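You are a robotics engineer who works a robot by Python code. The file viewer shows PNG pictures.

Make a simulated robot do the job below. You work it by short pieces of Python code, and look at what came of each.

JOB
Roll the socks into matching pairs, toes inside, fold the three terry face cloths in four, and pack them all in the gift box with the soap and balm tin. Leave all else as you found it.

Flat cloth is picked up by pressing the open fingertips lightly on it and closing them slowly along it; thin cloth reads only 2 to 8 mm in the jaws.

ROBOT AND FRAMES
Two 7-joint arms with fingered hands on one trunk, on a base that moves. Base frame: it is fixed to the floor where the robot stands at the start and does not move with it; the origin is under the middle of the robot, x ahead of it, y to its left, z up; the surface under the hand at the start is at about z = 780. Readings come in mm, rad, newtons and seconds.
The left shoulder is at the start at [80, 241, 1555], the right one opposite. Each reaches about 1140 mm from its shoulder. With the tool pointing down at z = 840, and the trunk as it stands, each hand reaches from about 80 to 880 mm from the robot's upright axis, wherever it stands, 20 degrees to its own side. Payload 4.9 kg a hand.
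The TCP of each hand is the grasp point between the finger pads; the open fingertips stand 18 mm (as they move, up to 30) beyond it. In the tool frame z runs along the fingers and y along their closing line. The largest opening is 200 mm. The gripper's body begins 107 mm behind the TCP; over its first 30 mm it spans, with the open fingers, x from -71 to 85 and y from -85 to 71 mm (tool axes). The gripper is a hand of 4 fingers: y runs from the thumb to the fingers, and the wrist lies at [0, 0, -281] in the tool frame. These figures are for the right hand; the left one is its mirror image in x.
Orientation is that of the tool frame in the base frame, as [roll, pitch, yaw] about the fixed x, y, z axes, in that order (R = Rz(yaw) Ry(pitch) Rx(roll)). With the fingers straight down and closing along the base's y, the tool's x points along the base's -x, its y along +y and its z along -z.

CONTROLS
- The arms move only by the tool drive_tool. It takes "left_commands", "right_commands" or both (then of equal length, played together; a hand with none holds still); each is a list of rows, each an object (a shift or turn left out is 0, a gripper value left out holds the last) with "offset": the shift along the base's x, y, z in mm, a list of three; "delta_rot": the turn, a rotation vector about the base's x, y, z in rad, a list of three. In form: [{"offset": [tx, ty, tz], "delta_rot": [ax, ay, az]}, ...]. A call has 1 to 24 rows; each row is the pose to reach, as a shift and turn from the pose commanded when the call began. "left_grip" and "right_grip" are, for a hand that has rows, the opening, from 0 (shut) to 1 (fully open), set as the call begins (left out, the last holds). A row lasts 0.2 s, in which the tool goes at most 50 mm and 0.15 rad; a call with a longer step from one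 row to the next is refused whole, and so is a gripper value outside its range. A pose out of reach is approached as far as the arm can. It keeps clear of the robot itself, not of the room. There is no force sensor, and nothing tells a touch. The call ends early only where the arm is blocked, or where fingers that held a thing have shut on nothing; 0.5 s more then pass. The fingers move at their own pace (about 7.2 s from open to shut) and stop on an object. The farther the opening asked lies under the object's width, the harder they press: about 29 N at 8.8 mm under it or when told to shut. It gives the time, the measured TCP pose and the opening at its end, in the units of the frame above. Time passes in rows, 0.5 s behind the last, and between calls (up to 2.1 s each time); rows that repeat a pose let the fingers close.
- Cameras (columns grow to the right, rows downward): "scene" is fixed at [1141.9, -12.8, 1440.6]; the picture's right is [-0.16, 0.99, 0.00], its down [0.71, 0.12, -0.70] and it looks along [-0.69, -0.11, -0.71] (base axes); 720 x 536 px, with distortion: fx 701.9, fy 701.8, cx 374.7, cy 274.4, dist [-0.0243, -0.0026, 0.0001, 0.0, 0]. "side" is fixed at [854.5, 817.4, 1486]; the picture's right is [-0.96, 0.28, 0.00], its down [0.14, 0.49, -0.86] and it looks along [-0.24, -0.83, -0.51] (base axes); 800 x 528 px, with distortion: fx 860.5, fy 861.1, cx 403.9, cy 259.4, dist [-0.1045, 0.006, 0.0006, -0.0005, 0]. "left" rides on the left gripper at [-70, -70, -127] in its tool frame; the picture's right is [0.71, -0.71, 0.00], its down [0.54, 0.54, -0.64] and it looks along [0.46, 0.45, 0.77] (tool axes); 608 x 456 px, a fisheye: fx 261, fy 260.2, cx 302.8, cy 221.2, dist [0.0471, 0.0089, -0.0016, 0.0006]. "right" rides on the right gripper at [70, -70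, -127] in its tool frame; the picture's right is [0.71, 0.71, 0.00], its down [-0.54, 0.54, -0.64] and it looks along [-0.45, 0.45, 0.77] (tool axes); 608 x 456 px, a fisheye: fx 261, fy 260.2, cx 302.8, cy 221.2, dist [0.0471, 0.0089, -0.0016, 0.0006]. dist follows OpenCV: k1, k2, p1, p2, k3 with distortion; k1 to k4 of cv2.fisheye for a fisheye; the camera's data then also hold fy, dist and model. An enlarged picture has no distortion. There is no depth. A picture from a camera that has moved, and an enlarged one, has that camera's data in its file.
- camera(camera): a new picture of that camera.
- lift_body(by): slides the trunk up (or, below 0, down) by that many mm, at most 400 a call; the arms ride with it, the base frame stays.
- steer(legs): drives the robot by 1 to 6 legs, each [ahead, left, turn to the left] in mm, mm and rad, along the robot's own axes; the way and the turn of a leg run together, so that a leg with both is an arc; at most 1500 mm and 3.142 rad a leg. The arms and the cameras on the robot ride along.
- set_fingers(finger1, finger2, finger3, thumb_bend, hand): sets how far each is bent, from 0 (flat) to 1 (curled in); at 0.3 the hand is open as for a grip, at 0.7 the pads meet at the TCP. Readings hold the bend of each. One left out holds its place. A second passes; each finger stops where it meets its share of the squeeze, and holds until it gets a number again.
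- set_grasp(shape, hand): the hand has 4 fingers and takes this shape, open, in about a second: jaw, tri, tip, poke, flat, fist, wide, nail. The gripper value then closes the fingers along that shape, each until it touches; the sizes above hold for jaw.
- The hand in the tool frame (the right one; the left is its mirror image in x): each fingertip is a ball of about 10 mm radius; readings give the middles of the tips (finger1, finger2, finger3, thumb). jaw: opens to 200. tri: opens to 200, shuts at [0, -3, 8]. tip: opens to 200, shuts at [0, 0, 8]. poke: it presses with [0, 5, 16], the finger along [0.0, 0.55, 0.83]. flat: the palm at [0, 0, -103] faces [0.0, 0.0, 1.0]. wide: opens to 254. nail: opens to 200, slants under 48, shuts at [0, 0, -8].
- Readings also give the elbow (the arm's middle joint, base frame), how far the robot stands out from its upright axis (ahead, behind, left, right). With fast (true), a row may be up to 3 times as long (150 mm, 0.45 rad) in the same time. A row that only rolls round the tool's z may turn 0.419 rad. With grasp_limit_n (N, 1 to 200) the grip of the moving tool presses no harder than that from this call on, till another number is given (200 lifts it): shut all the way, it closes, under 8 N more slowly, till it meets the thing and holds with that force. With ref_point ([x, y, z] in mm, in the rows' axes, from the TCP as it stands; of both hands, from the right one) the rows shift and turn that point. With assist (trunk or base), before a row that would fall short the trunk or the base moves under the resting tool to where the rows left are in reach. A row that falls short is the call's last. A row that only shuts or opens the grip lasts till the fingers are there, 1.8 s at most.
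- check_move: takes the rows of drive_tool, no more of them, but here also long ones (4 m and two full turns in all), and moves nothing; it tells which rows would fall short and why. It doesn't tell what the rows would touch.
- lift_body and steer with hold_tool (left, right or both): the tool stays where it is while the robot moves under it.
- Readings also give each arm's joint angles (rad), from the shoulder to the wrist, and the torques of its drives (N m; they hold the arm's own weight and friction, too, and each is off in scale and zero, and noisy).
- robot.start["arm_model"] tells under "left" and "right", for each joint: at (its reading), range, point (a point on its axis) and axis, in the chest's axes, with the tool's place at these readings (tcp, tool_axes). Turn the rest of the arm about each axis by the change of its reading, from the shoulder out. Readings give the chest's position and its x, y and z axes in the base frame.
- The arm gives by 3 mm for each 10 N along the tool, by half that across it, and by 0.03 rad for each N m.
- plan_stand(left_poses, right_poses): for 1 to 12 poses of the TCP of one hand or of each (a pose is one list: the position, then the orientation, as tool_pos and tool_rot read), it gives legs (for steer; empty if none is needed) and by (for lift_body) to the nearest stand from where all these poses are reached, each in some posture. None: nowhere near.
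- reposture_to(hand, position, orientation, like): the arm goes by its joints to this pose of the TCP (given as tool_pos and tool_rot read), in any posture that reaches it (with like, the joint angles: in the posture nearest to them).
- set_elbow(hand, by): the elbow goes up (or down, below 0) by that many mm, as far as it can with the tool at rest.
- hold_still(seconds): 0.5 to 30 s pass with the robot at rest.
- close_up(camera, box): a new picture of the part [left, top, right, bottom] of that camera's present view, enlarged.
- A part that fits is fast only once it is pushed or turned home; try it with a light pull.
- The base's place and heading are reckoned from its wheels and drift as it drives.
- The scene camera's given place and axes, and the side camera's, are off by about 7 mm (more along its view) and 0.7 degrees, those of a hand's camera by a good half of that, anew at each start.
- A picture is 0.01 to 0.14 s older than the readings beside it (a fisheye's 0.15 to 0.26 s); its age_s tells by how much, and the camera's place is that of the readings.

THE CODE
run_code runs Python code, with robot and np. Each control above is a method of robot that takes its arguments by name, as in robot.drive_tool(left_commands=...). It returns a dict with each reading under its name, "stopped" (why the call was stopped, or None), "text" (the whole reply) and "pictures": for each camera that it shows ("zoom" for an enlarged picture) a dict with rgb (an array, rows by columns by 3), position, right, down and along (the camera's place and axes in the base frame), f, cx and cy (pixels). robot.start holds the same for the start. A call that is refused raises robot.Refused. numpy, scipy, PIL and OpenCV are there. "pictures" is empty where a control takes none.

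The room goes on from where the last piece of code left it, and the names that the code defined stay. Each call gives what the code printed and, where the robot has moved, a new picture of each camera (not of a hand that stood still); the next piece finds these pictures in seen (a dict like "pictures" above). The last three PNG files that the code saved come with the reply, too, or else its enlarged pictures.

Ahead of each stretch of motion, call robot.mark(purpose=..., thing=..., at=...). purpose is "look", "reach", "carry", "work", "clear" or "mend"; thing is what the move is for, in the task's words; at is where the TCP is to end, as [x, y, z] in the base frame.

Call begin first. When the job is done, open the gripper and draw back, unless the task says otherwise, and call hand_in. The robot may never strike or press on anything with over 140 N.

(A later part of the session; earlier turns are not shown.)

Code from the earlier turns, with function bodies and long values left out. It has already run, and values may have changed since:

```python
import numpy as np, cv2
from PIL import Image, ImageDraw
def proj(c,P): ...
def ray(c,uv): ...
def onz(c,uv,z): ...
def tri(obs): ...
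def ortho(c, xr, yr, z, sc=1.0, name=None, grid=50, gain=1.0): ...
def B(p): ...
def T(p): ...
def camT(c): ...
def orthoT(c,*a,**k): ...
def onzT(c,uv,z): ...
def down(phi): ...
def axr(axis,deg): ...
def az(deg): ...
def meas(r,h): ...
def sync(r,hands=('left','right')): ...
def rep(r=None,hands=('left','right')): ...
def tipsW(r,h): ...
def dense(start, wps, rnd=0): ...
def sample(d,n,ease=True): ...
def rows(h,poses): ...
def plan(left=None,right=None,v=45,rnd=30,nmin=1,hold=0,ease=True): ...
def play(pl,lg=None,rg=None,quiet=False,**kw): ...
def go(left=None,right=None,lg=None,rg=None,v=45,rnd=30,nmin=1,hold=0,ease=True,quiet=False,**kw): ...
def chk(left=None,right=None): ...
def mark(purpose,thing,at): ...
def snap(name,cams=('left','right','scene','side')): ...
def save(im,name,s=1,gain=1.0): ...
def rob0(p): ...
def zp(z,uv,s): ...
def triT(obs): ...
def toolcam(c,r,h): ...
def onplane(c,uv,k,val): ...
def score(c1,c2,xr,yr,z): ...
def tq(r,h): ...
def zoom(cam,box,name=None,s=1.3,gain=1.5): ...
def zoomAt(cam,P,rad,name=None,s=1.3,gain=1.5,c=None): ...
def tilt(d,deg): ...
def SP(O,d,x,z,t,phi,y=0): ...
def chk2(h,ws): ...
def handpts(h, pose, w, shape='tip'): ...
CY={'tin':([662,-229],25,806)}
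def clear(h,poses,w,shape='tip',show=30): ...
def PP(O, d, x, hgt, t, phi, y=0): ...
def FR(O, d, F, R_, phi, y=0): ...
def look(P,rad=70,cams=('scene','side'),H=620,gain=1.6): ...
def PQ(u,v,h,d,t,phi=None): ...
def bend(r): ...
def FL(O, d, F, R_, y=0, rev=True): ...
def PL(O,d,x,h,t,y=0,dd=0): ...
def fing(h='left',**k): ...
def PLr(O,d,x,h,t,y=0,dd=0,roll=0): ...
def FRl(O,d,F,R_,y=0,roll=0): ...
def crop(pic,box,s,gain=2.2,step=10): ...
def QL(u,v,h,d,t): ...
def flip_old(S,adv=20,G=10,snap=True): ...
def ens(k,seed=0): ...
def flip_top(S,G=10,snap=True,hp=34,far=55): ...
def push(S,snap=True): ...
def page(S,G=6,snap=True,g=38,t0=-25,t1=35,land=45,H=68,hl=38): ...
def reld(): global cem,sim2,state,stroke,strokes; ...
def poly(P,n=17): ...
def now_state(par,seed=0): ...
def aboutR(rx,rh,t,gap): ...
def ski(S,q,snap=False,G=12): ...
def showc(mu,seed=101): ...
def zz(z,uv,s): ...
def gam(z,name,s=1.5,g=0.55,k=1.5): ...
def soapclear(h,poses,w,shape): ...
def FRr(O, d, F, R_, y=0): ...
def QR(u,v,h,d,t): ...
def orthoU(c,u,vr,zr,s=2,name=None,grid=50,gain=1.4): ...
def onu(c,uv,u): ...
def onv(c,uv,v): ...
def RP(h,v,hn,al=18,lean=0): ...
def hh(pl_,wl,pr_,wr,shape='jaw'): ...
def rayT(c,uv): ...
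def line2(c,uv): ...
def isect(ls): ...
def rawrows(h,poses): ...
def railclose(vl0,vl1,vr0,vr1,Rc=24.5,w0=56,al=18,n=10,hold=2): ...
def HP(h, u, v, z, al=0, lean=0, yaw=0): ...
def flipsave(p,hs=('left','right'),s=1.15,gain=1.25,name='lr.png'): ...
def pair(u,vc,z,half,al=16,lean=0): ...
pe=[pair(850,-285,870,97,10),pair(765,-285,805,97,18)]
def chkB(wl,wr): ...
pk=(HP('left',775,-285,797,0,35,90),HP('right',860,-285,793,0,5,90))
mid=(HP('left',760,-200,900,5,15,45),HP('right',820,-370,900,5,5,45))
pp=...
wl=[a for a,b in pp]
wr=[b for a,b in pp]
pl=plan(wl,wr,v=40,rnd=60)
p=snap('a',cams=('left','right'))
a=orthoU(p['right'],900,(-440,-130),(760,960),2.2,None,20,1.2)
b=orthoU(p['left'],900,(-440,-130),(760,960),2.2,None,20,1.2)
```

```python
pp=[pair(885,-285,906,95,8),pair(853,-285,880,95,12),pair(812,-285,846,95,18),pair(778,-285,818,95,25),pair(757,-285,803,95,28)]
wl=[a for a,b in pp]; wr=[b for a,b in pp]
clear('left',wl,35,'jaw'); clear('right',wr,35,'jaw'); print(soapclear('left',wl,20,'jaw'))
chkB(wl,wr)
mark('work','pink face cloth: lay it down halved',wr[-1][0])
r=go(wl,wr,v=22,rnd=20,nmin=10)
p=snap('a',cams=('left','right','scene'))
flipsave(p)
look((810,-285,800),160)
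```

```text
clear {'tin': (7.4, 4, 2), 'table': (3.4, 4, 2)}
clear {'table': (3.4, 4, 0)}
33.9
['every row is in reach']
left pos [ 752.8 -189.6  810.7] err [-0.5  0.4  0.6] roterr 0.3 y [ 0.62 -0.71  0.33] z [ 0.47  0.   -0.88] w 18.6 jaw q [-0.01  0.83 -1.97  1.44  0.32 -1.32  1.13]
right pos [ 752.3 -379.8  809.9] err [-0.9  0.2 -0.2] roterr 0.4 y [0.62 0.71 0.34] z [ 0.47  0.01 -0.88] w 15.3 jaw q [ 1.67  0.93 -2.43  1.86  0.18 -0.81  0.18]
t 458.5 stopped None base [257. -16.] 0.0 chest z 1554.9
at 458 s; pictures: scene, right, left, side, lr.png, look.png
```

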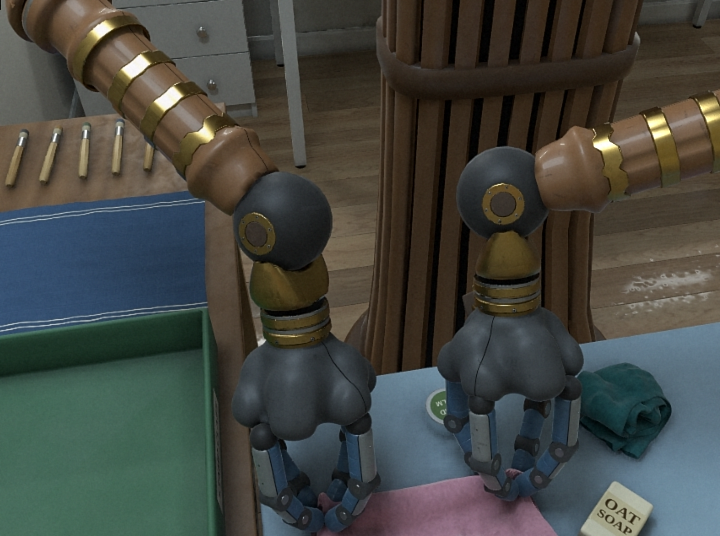

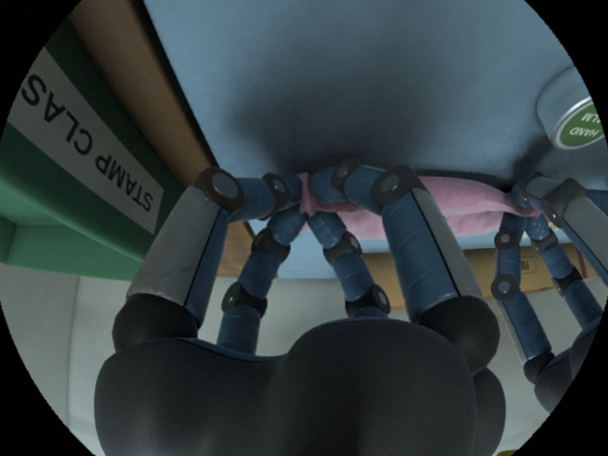

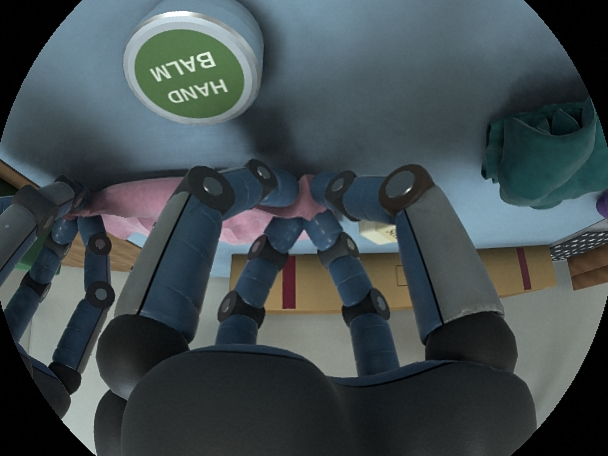

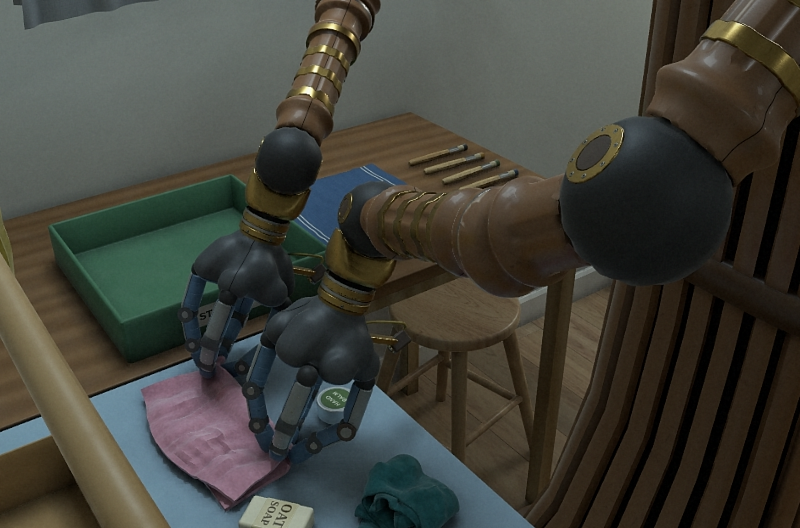

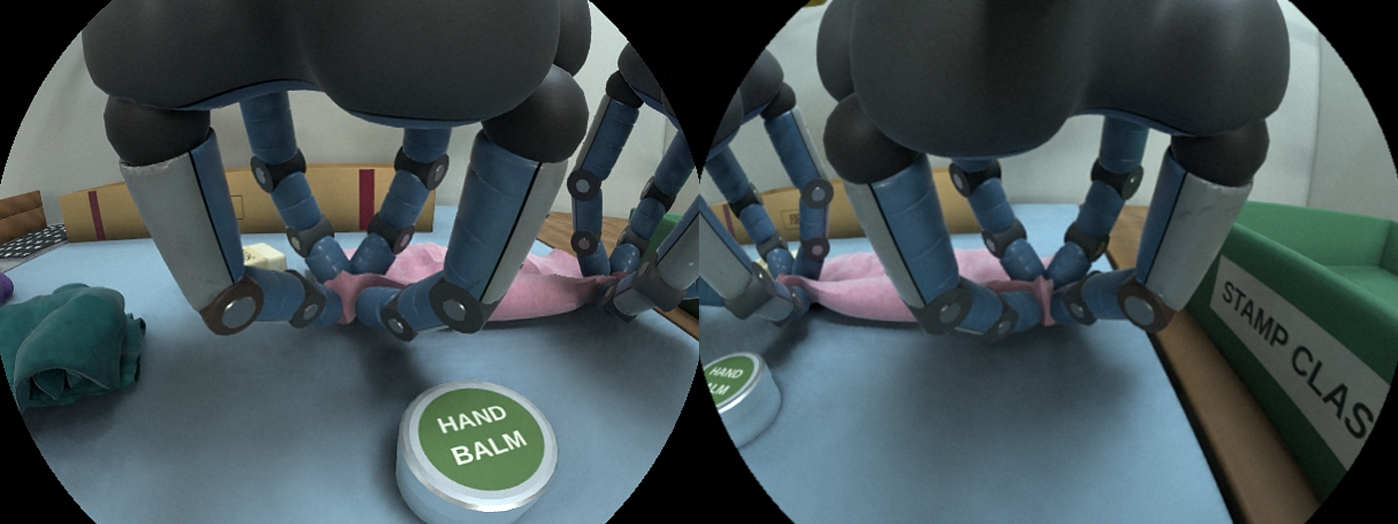

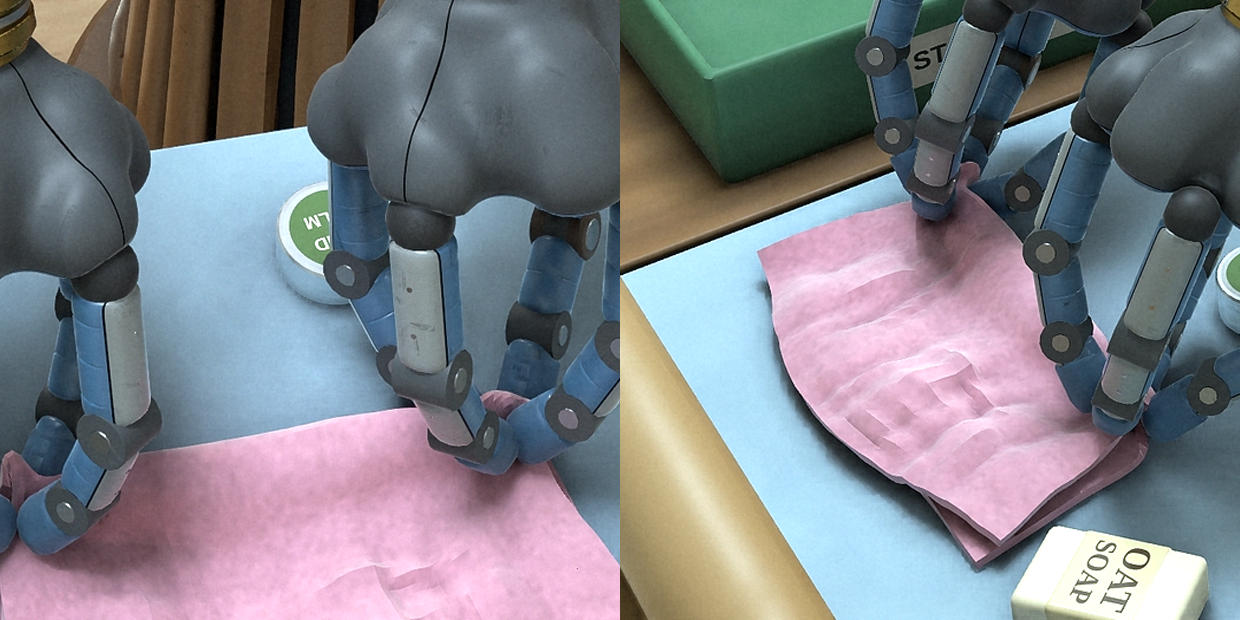

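```python
zs=zoomAt('side',(840,-285,790),100,'sz.png',1.4,1.9)
zl=zoomAt('left',(800,-300,790),90,'lz.png',1.2,1.6)
zr=zoomAt('right',(800,-290,790),90,'rz.png',1.2,1.6)
```

```text
at 458 s; pictures: sz.png, lz.png, rz.png
```

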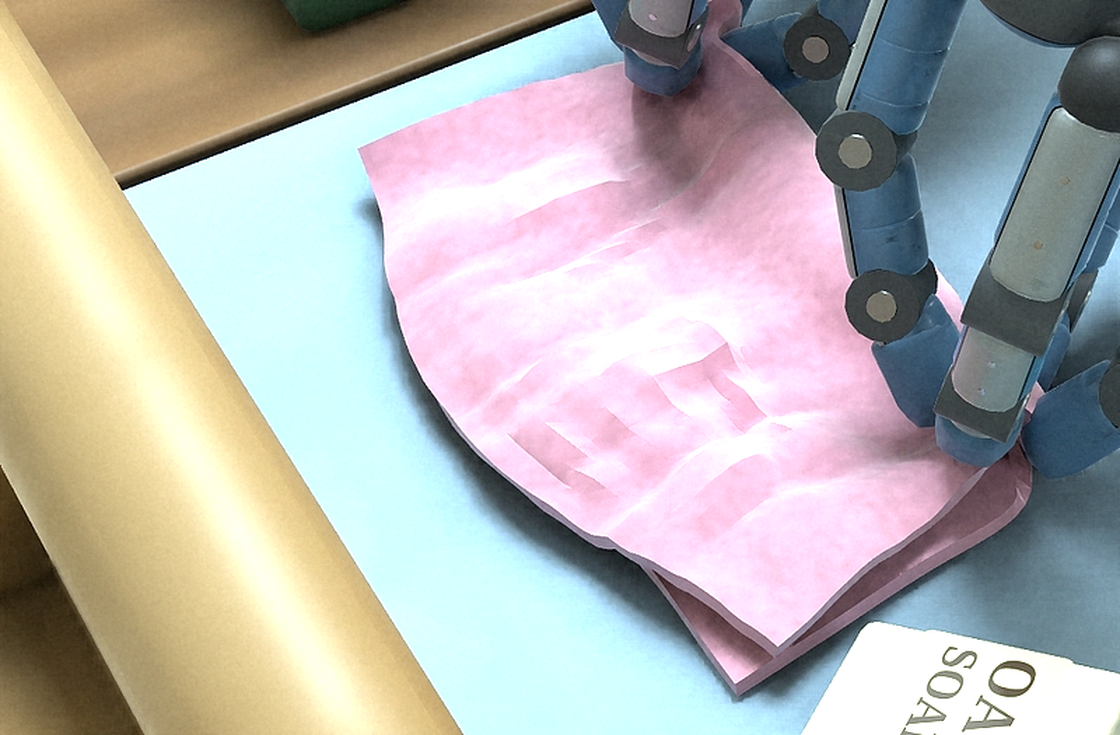

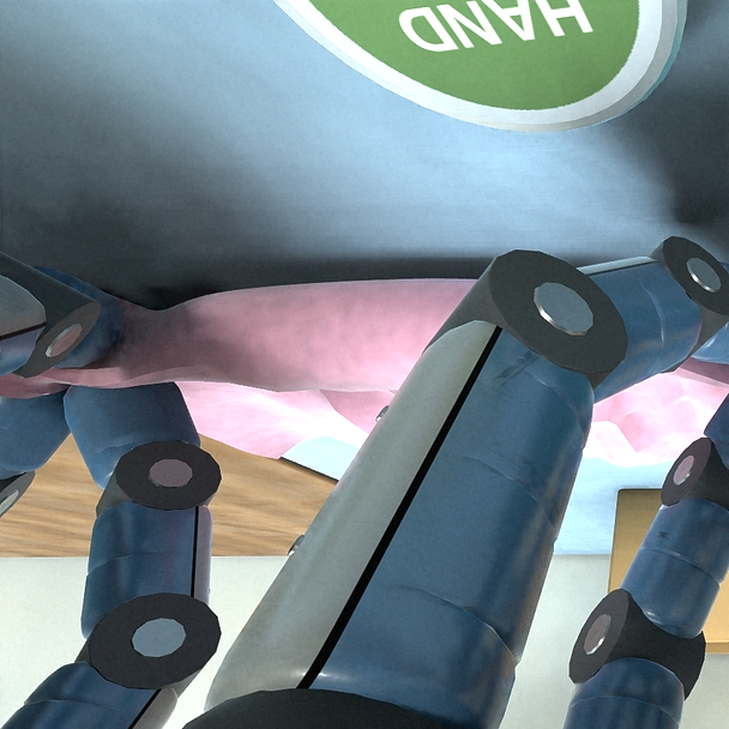

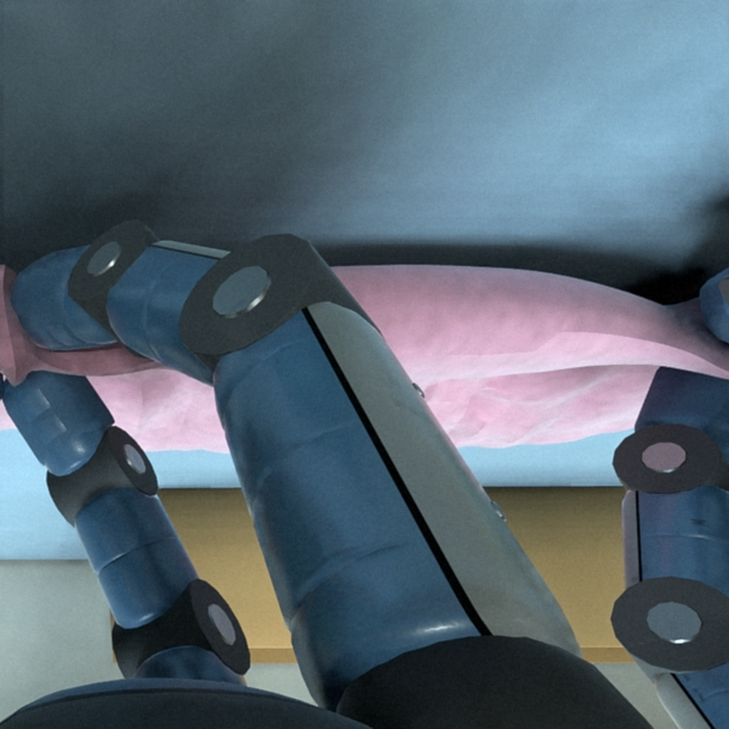

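```python
zs=zoomAt('side',(860,-270,790),60,'sz.png',1.4,1.35)
zs2=zoomAt('side',(820,-285,790),130)
orthoT(zs2,(720,920),(-440,-130),788,3.5,'o1.png',20,1.4)
zc=zoomAt('scene',(790,-285,790),110,'cz.png',1.3,1.3)
```

```text
at 458 s; pictures: sz.png, o1.png, cz.png
```

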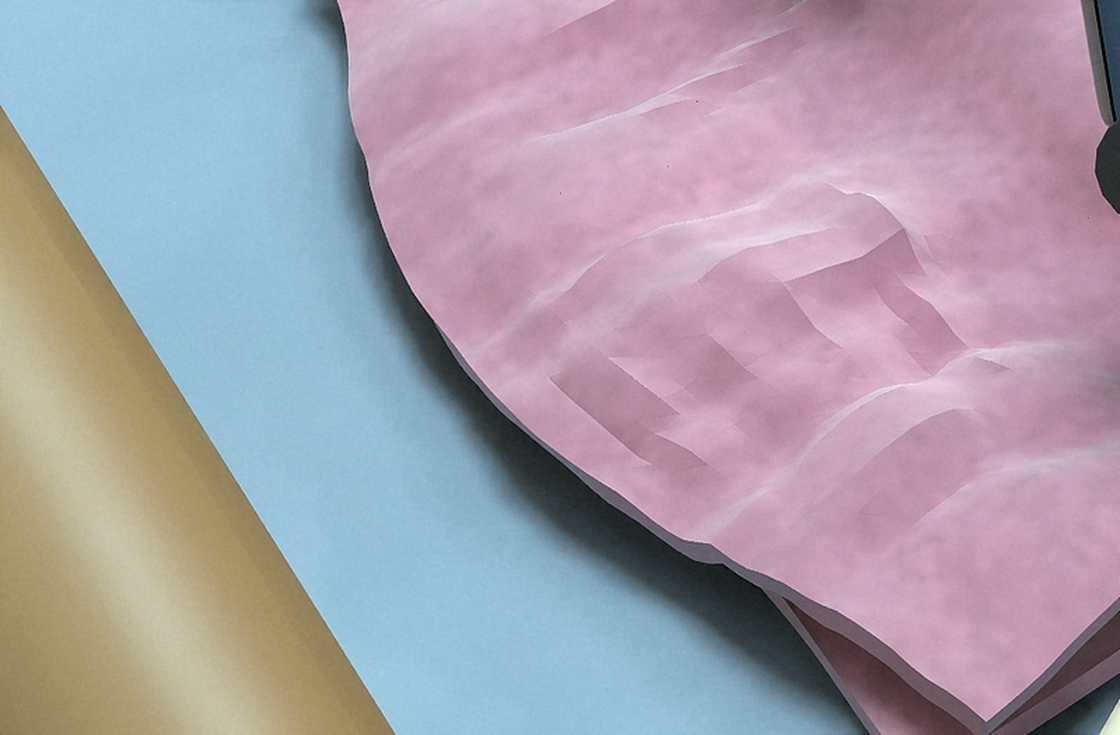

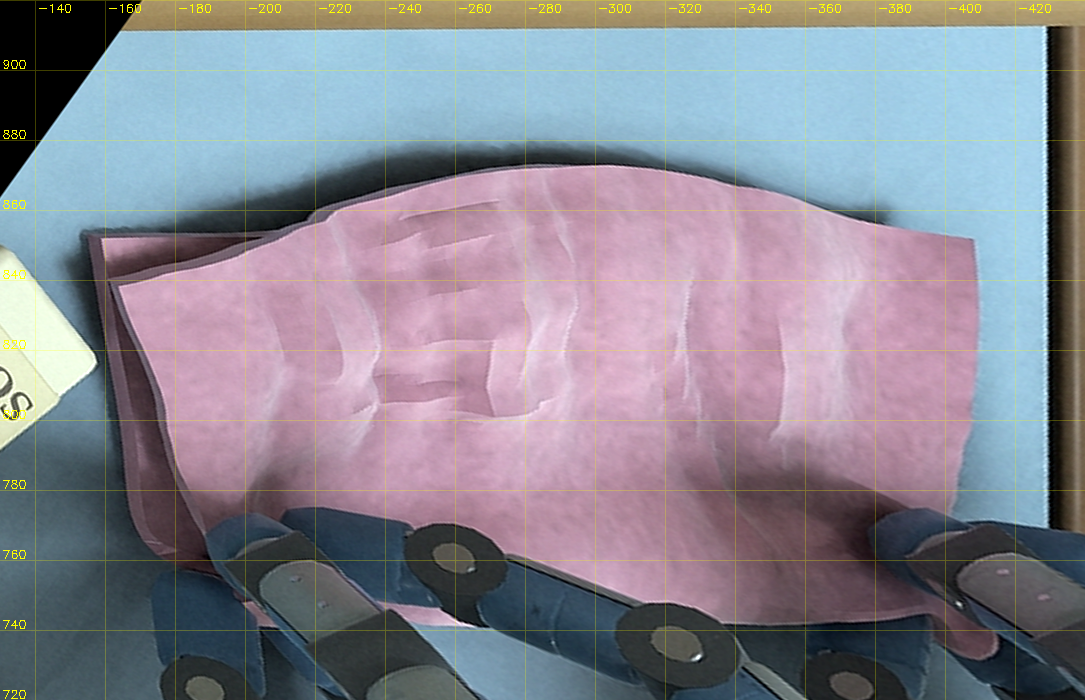

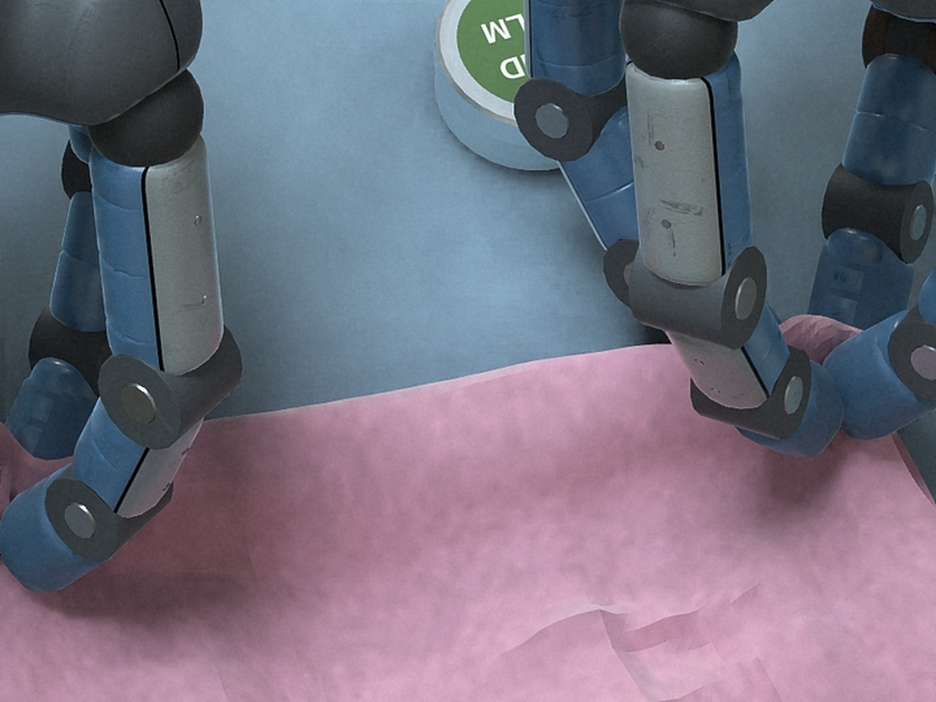

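```python
rel=[pair(756,-285,803,95,22),pair(757,-285,806,95,16)]
wl=[a for a,b in rel]; wr=[b for a,b in rel]
clear('left',wl,[35,48],'jaw') if False else None
clear('left',wl,48,'jaw'); clear('right',wr,48,'jaw'); print(soapclear('left',wl,50,'jaw'))
wl2=[HP('left',755,-190,860,10),HP('left',715,-215,885,5,10,45),HP('left',722,-278,865,0,20,90)]
wr2=[HP('right',755,-380,860,10),HP('right',830,-365,890,5,3,45),HP('right',875,-282,880,0,5,90)]
pl2=None
chkB(wl+wl2,wr+wr2)
print([hh(a,56,b,56) for a,b in zip(wl2,wr2)])
clear('left',wl2,56,'jaw'); clear('right',wr2,56,'jaw')
```

```text
clear {'tin': (9.2, 0, 2), 'table': (3.5, 0, 2)}
clear {'green': (29.0, 0, 3), 'table': (3.5, 0, 0)}
25.9
['every row is in reach']
[55.7, 73.6, 51.2]
clear {}
clear {}
at 458 s; pictures: scene, side
```

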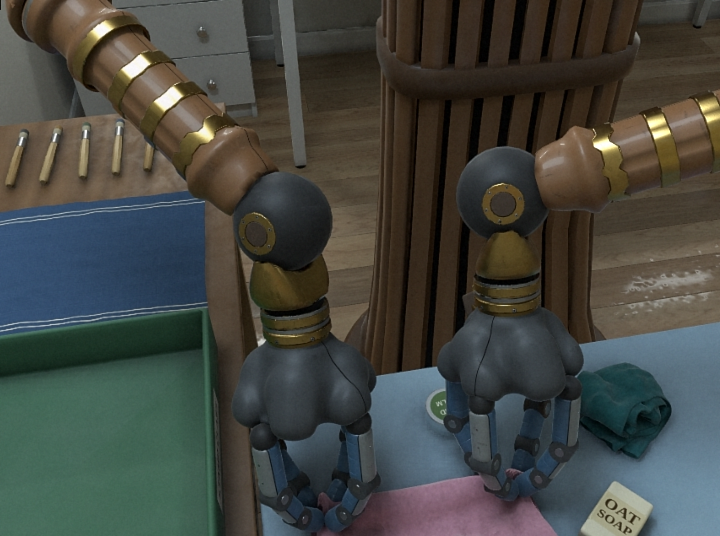

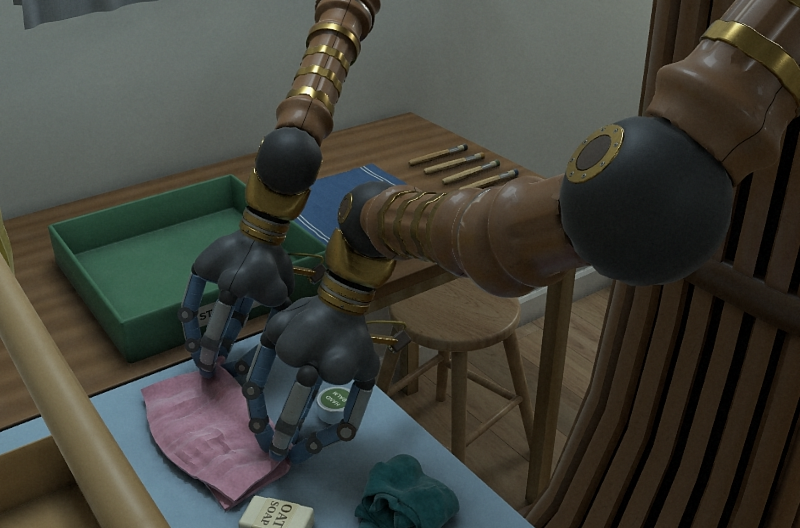

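```python
mark('clear','pink face cloth: let go of the halved strip',wr[-1][0])
r=go(wl,wr,lg=56/200,rg=56/200,v=10,nmin=5,ease=False)
mark('reach','pink face cloth: midline of the strip',wr2[-1][0])
r=go(wl2,wr2,v=30,rnd=30,nmin=10)
p=snap('a',cams=('left','right','scene','side'))
a=orthoT(p['right'],(700,920),(-440,-130),788,2.3,'o1.png',20,1.3)
b=orthoT(p['left'],(700,920),(-440,-130),788,2.3,'o2.png',20,1.3)
look((810,-285,790),150,gain=1.3)
```

```text
left pos [ 754.5 -190.4  813.9] err [-0.3 -0.4  0.2] roterr 0.3 y [ 0.68 -0.71  0.2 ] z [ 0.28 -0.   -0.96] w 56.4 jaw q [ 0.02  0.86 -1.9   1.41  0.57 -1.25  0.95]
right pos [ 754.9 -379.9  814. ] err [0.1 0.1 0.3] roterr 0.3 y [0.68 0.71 0.2 ] z [ 0.27  0.   -0.96] w 55.9 jaw q [ 1.48  0.99 -2.33  1.83  0.49 -0.95  0.12]
t 460.5 stopped None base [257. -16.] 0.0 chest z 1554.7
left pos [ 718.6 -278.   872.9] err [-0.7  0.   0.4] roterr 0.3 y [0.66 0.71 0.25] z [ 0.34  0.01 -0.94] w 56.4 jaw q [-0.2   0.6  -1.4   1.41  0.24 -1.52  2.34]
right pos [ 875.5 -282.   888. ] err [-0.1 -0.   0. ] roterr 0.3 y [-0.7   0.71  0.07] z [-0.09  0.   -1.  ] w 55.9 jaw q [ 0.76  1.31 -2.18  1.52  1.37 -1.02 -1.46]
t 465.3 stopped None base [256. -16.] 0.0 chest z 1555.0
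at 465 s; pictures: scene, right, left, side, o1.png, o2.png, look.png
```

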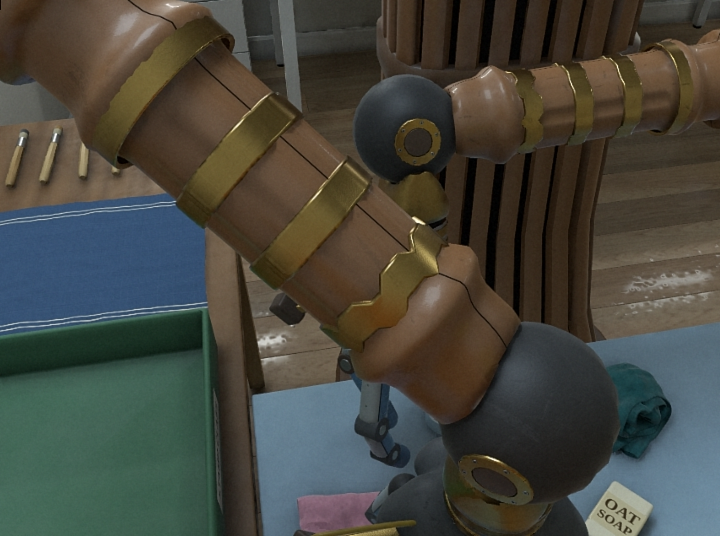

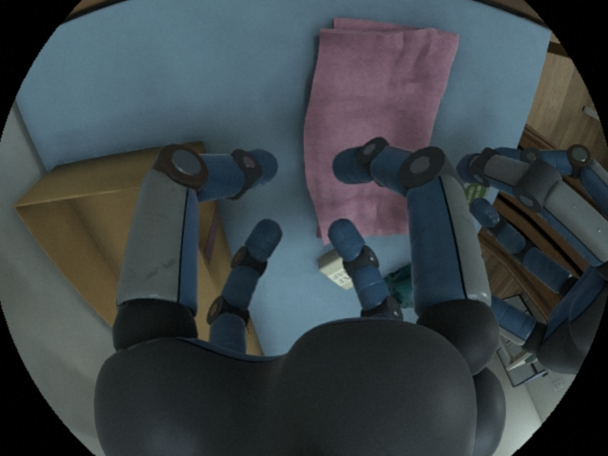

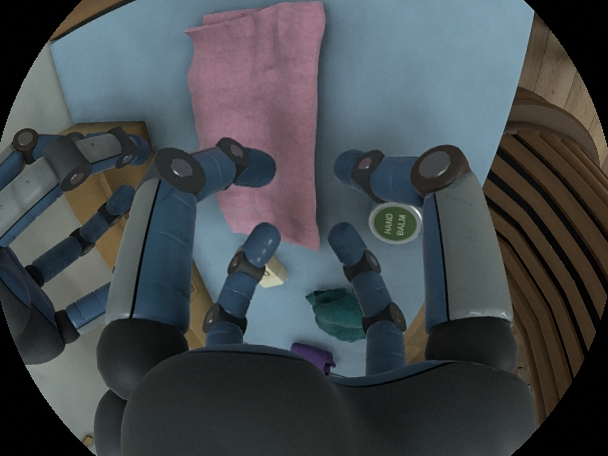

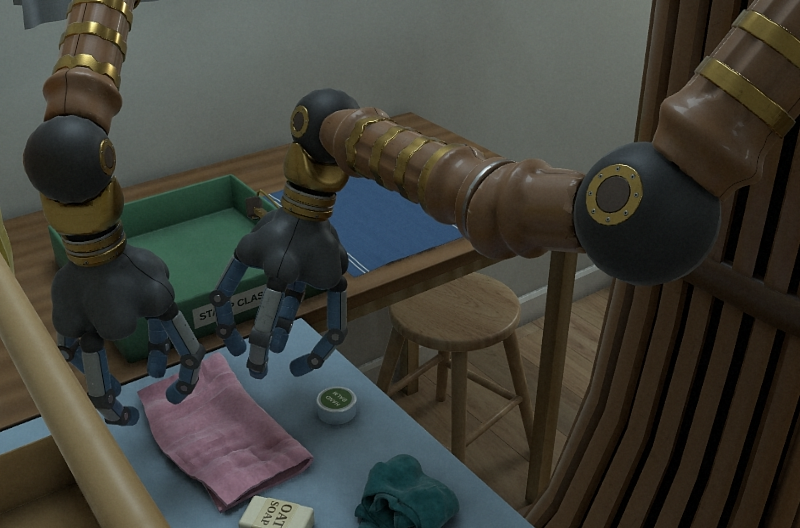

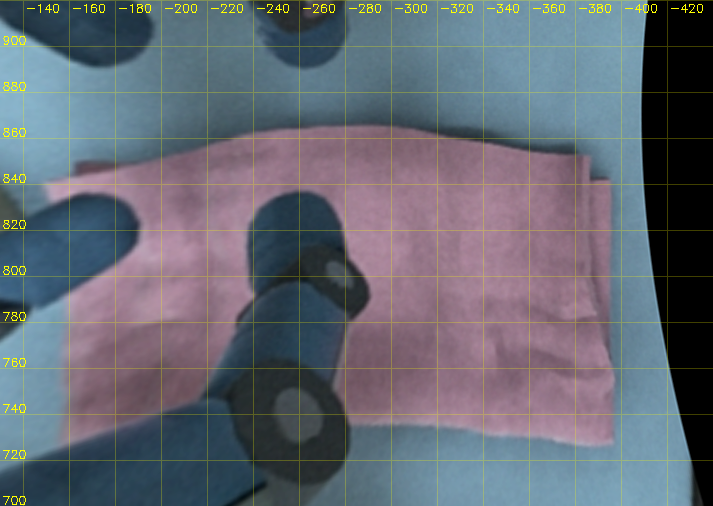

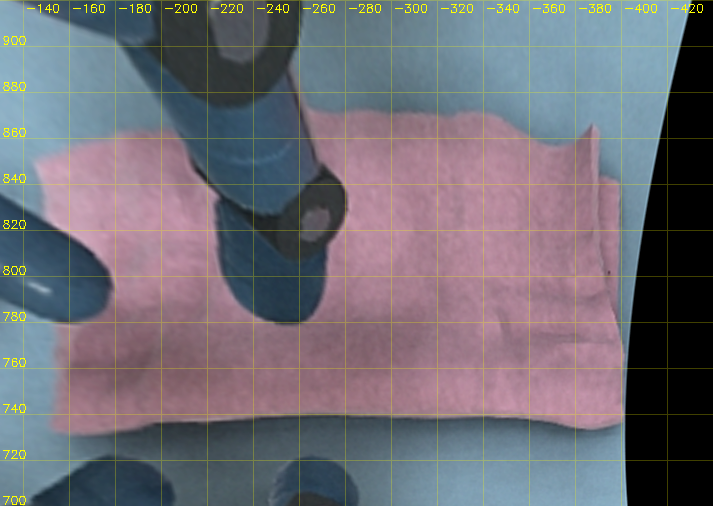

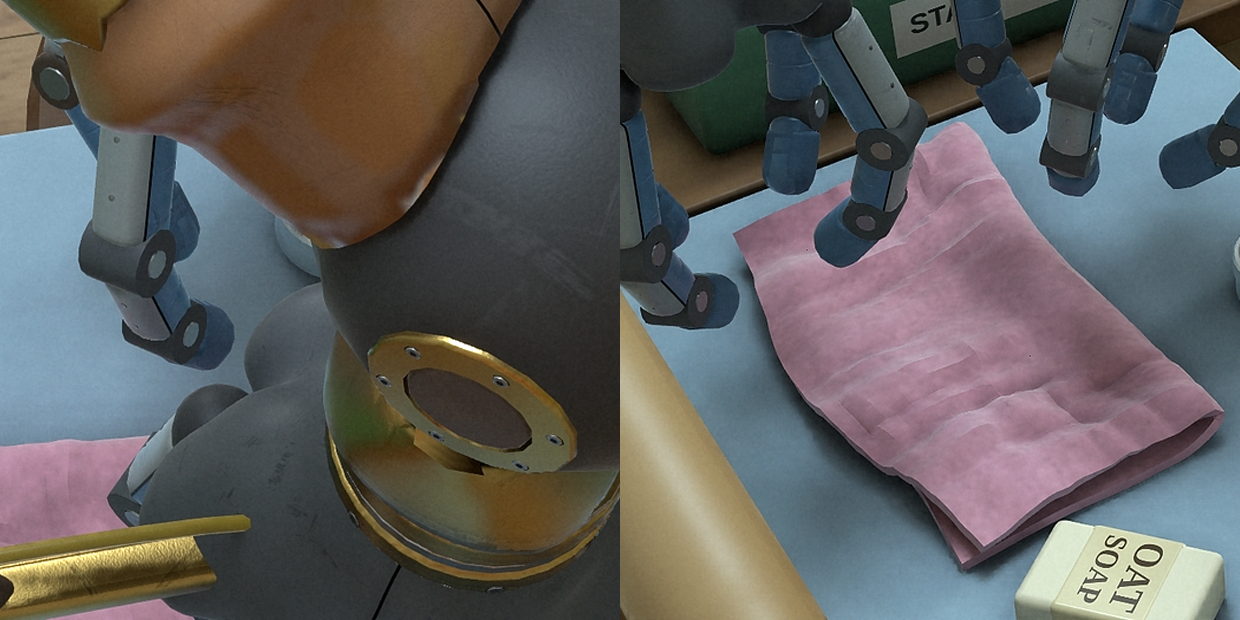

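```python
def EJ(h,v,O_,I_):
    # edge pinch across u: outer balls O_=(u,h), inner balls I_=(u,h); left = near hand, right = far hand
    O_=np.array(O_,float); I_=np.array(I_,float); c=(O_+I_)/2; e=I_-O_
    lean=np.degrees(np.arctan2(e[1],abs(e[0]))); a=np.linalg.norm(e)/2
    return HP(h,c[0],v,780+c[1],0,lean,90), 2*(a*2**.5-10)
def EJw(h,v,I_,w,lean):
    a=(w/2+10)/2**.5; s=-1 if h=='left' else 1
    return HP(h,I_[0]+s*a*np.cos(np.radians(lean)),v,780+I_[1]-a*np.sin(np.radians(lean)),0,lean,90)
def leanfor(w,hi,ho=10.5): return np.degrees(np.arcsin(min(1,(hi-ho)/(2*(w/2+10)/2**.5))))
vm=-278
N0=EJw('left',vm,(762,29),56,leanfor(56,29)); F0=EJw('right',vm,(826,25),56,leanfor(56,25))
Ncl=[(w,EJw('left',vm,(762,hi),w,leanfor(w,hi,ho))) for w,hi,ho in [(50,27.5,10.5),(45,26.5,10.5),(39,26,10.5),(34,26,10.5),(28,26,10.5),(22,26.5,10.7),(17,27,11)]]
F1=EJw('right',vm,(809,23),56,leanfor(56,23))
Fcl=[(w,EJw('right',vm,(809,hi),w,leanfor(w,hi,ho))) for w,hi,ho in [(50,22,10.5),(45,21.5,10.5),(39,21.5,10.5),(34,21.5,10.5),(28,21.5,10.5),(22,22,10.7),(17,22.5,11)]]
print('open/open',hh(N0,56,F0,56),'closed/open',hh(Ncl[-1][1],17,F1,56),[hh(Ncl[-1][1],17,f,w) for w,f in Fcl])
clear('left',[N0]+[n for w,n in Ncl],[56]+[w for w,n in Ncl],'jaw'); clear('right',[F0,F1]+[f for w,f in Fcl],[56,56]+[w for w,f in Fcl],'jaw')
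print(leanfor(17,27,11),leanfor(17,22.5,11))
chkB([N0,Ncl[-1][1],Ncl[-1][1]],[F0,F1,Fcl[-1][1]])
```

```text
open/open 26.0 closed/open 18.2 [17.2, 16.7, 16.7, 16.9, 17.5, 19.0, 20.6]
clear {'tin': (-5.8, 0, 0), 'table': (0.0, 0, 0)}
clear {'boxF': (29.2, 0, 2), 'table': (0.0, 0, 2)}
37.70179376147819 26.07535558394877
['every row is in reach']
at 465 s; pictures: scene, side
```

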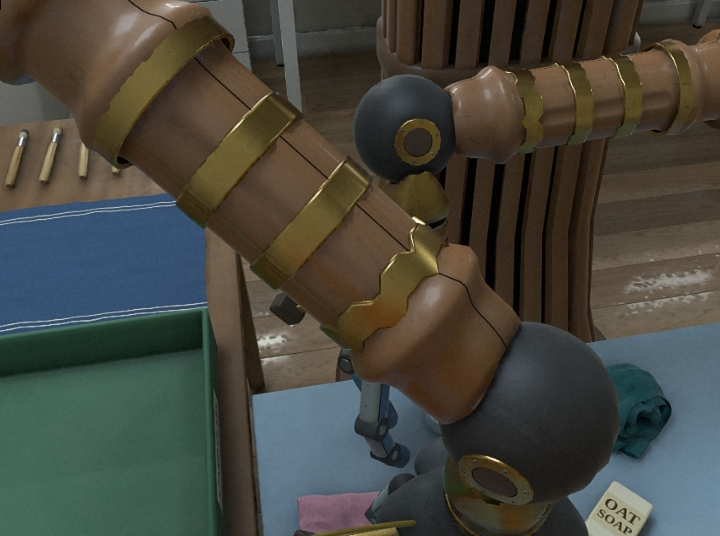

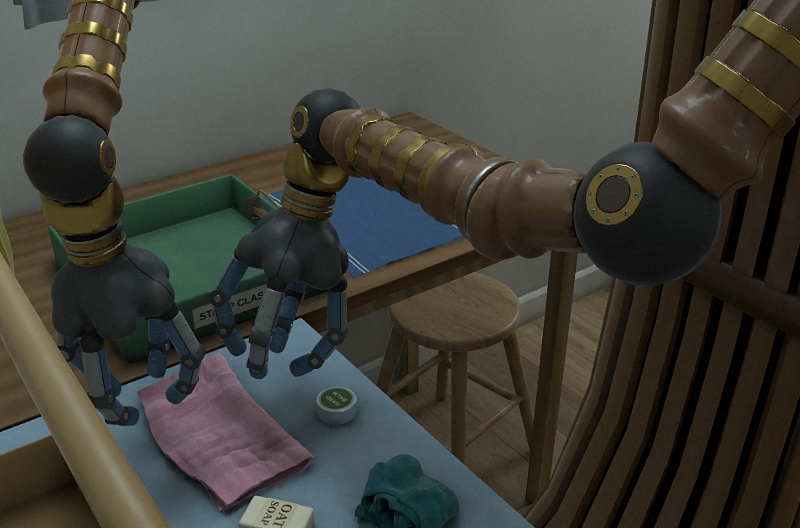

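```python
orthoT(p['left'],(610,790),(-330,-150),806,4,'o1.png',20,1.3)
for w0,hi,ui in [(56,25,765),(45,25,765),(42,24,765),(42,26,765),(36,24,763)]:
    N=EJw('left',vm,(ui,hi),w0,leanfor(w0,hi)); print(w0,hi,round(leanfor(w0,hi),1),hh(N,w0,F0,56),end=' '); clear('left',[N],w0,'jaw')
for le,hi in [(30,24),(34,25.5),(38,27)]:
    N=EJw('left',vm,(765,hi),17,le); print(le,hh(N,17,F1,56),end=' '); clear('left',[N],17,'jaw')
```

```text
56 25 15.7 17.8 clear {'tin': (-2.8, 0, 0), 'table': (0.0, 0, 0)}
45 25 18.4 19.3 clear {'tin': (1.1, 0, 0), 'table': (0.0, 0, 0)}
42 24 17.9 18.4 clear {'tin': (2.9, 0, 0), 'table': (0.0, 0, 0)}
42 26 20.7 21.5 clear {'tin': (1.5, 0, 0), 'table': (0.0, 0, 0)}
36 24 19.9 21.8 clear {'tin': (2.9, 0, 0), 'table': (0.0, 0, 0)}
30 10.1 clear {'tin': (3.9, 0, 0), 'table': (0.4, 0, 0)}
34 13.9 clear {'tin': (0.2, 0, 0), 'table': (0.4, 0, 0)}
38 15.5 clear {'tin': (-3.4, 0, 0), 'table': (0.4, 0, 0)}
at 465 s; pictures: o1.png
```

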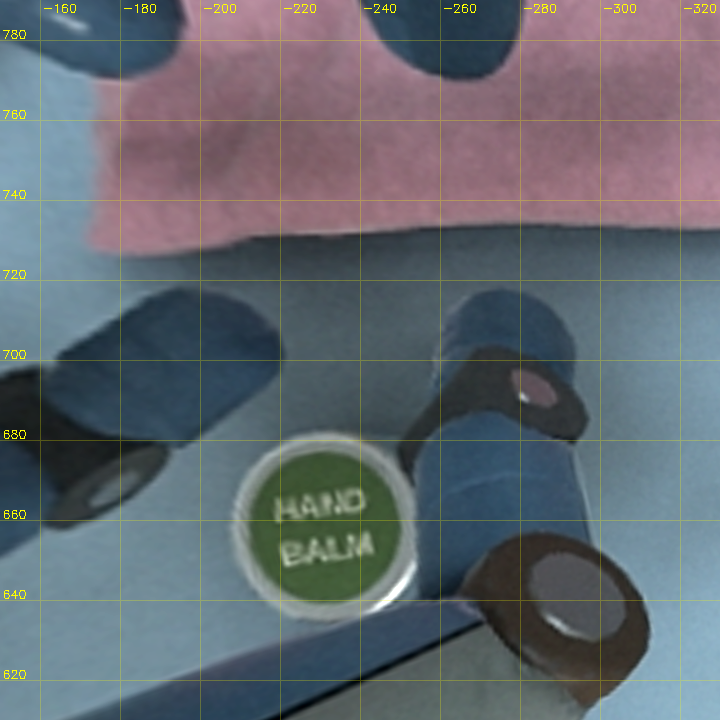

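```python
CY['tin']=([658.5,-231],24,806)
N0=EJw('left',vm,(764,24.5),43,leanfor(43,24.5)); F0=EJw('right',vm,(826,25),56,leanfor(56,25))
Nup=EJw('left',vm,(760,60),43,20); Fup=EJw('right',vm,(835,62),56,12)
clear('left',[Nup,N0],[46,43],'jaw'); print(hh(N0,43,F0,56),hh(Nup,50,Fup,56))
mark('reach','pink face cloth: midline of the strip',F0[0])
r=go([Nup,N0],[Fup,F0],lg=43/200,v=18,nmin=6)
print(tipsW(r,'left'),tipsW(r,'right'))
zl=zoomAt('left',(750,-278,790),65,'lz.png',1.2,1.5)
zr=zoomAt('right',(850,-278,790),65,'rz.png',1.2,1.5)
zs=zoomAt('side',(800,-278,800),100,'sz.png',1.3,1.5)
```

```text
clear {'tin': (4.2, 1, 0), 'table': (0.0, 1, 0)}
19.9 29.4
left pos [ 739.9 -278.   806.1] err [-0.5  0.   1. ] roterr 0.2 y [0.67 0.71 0.22] z [ 0.31 -0.   -0.95] w 43.3 jaw q [-0.26  0.61 -1.37  1.18  0.28 -1.34  2.31]
right pos [ 854.  -278.5  806.8] err [-0.1 -0.5  1.3] roterr 0.3 y [-0.68  0.71  0.19] z [-0.27  0.   -0.96] w 56.1 jaw q [ 0.64  1.15 -2.18  1.19  1.54 -1.09 -1.69]
t 467.0 stopped None base [256. -16.] 0.0 chest z 1555.1
[[ 763.3 -299.7  804.8]
 [ 763.1 -256.   805.1]
 [ 721.9 -256.3  792.3]
 [ 721.5 -299.4  792.4]] [[ 826.  -305.1  806.6]
 [ 826.9 -251.2  806.4]
 [ 877.8 -252.6  791.7]
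 [ 876.9 -305.3  792.4]]
at 467 s; pictures: scene, right, left, side, lz.png, rz.png, sz.png
```

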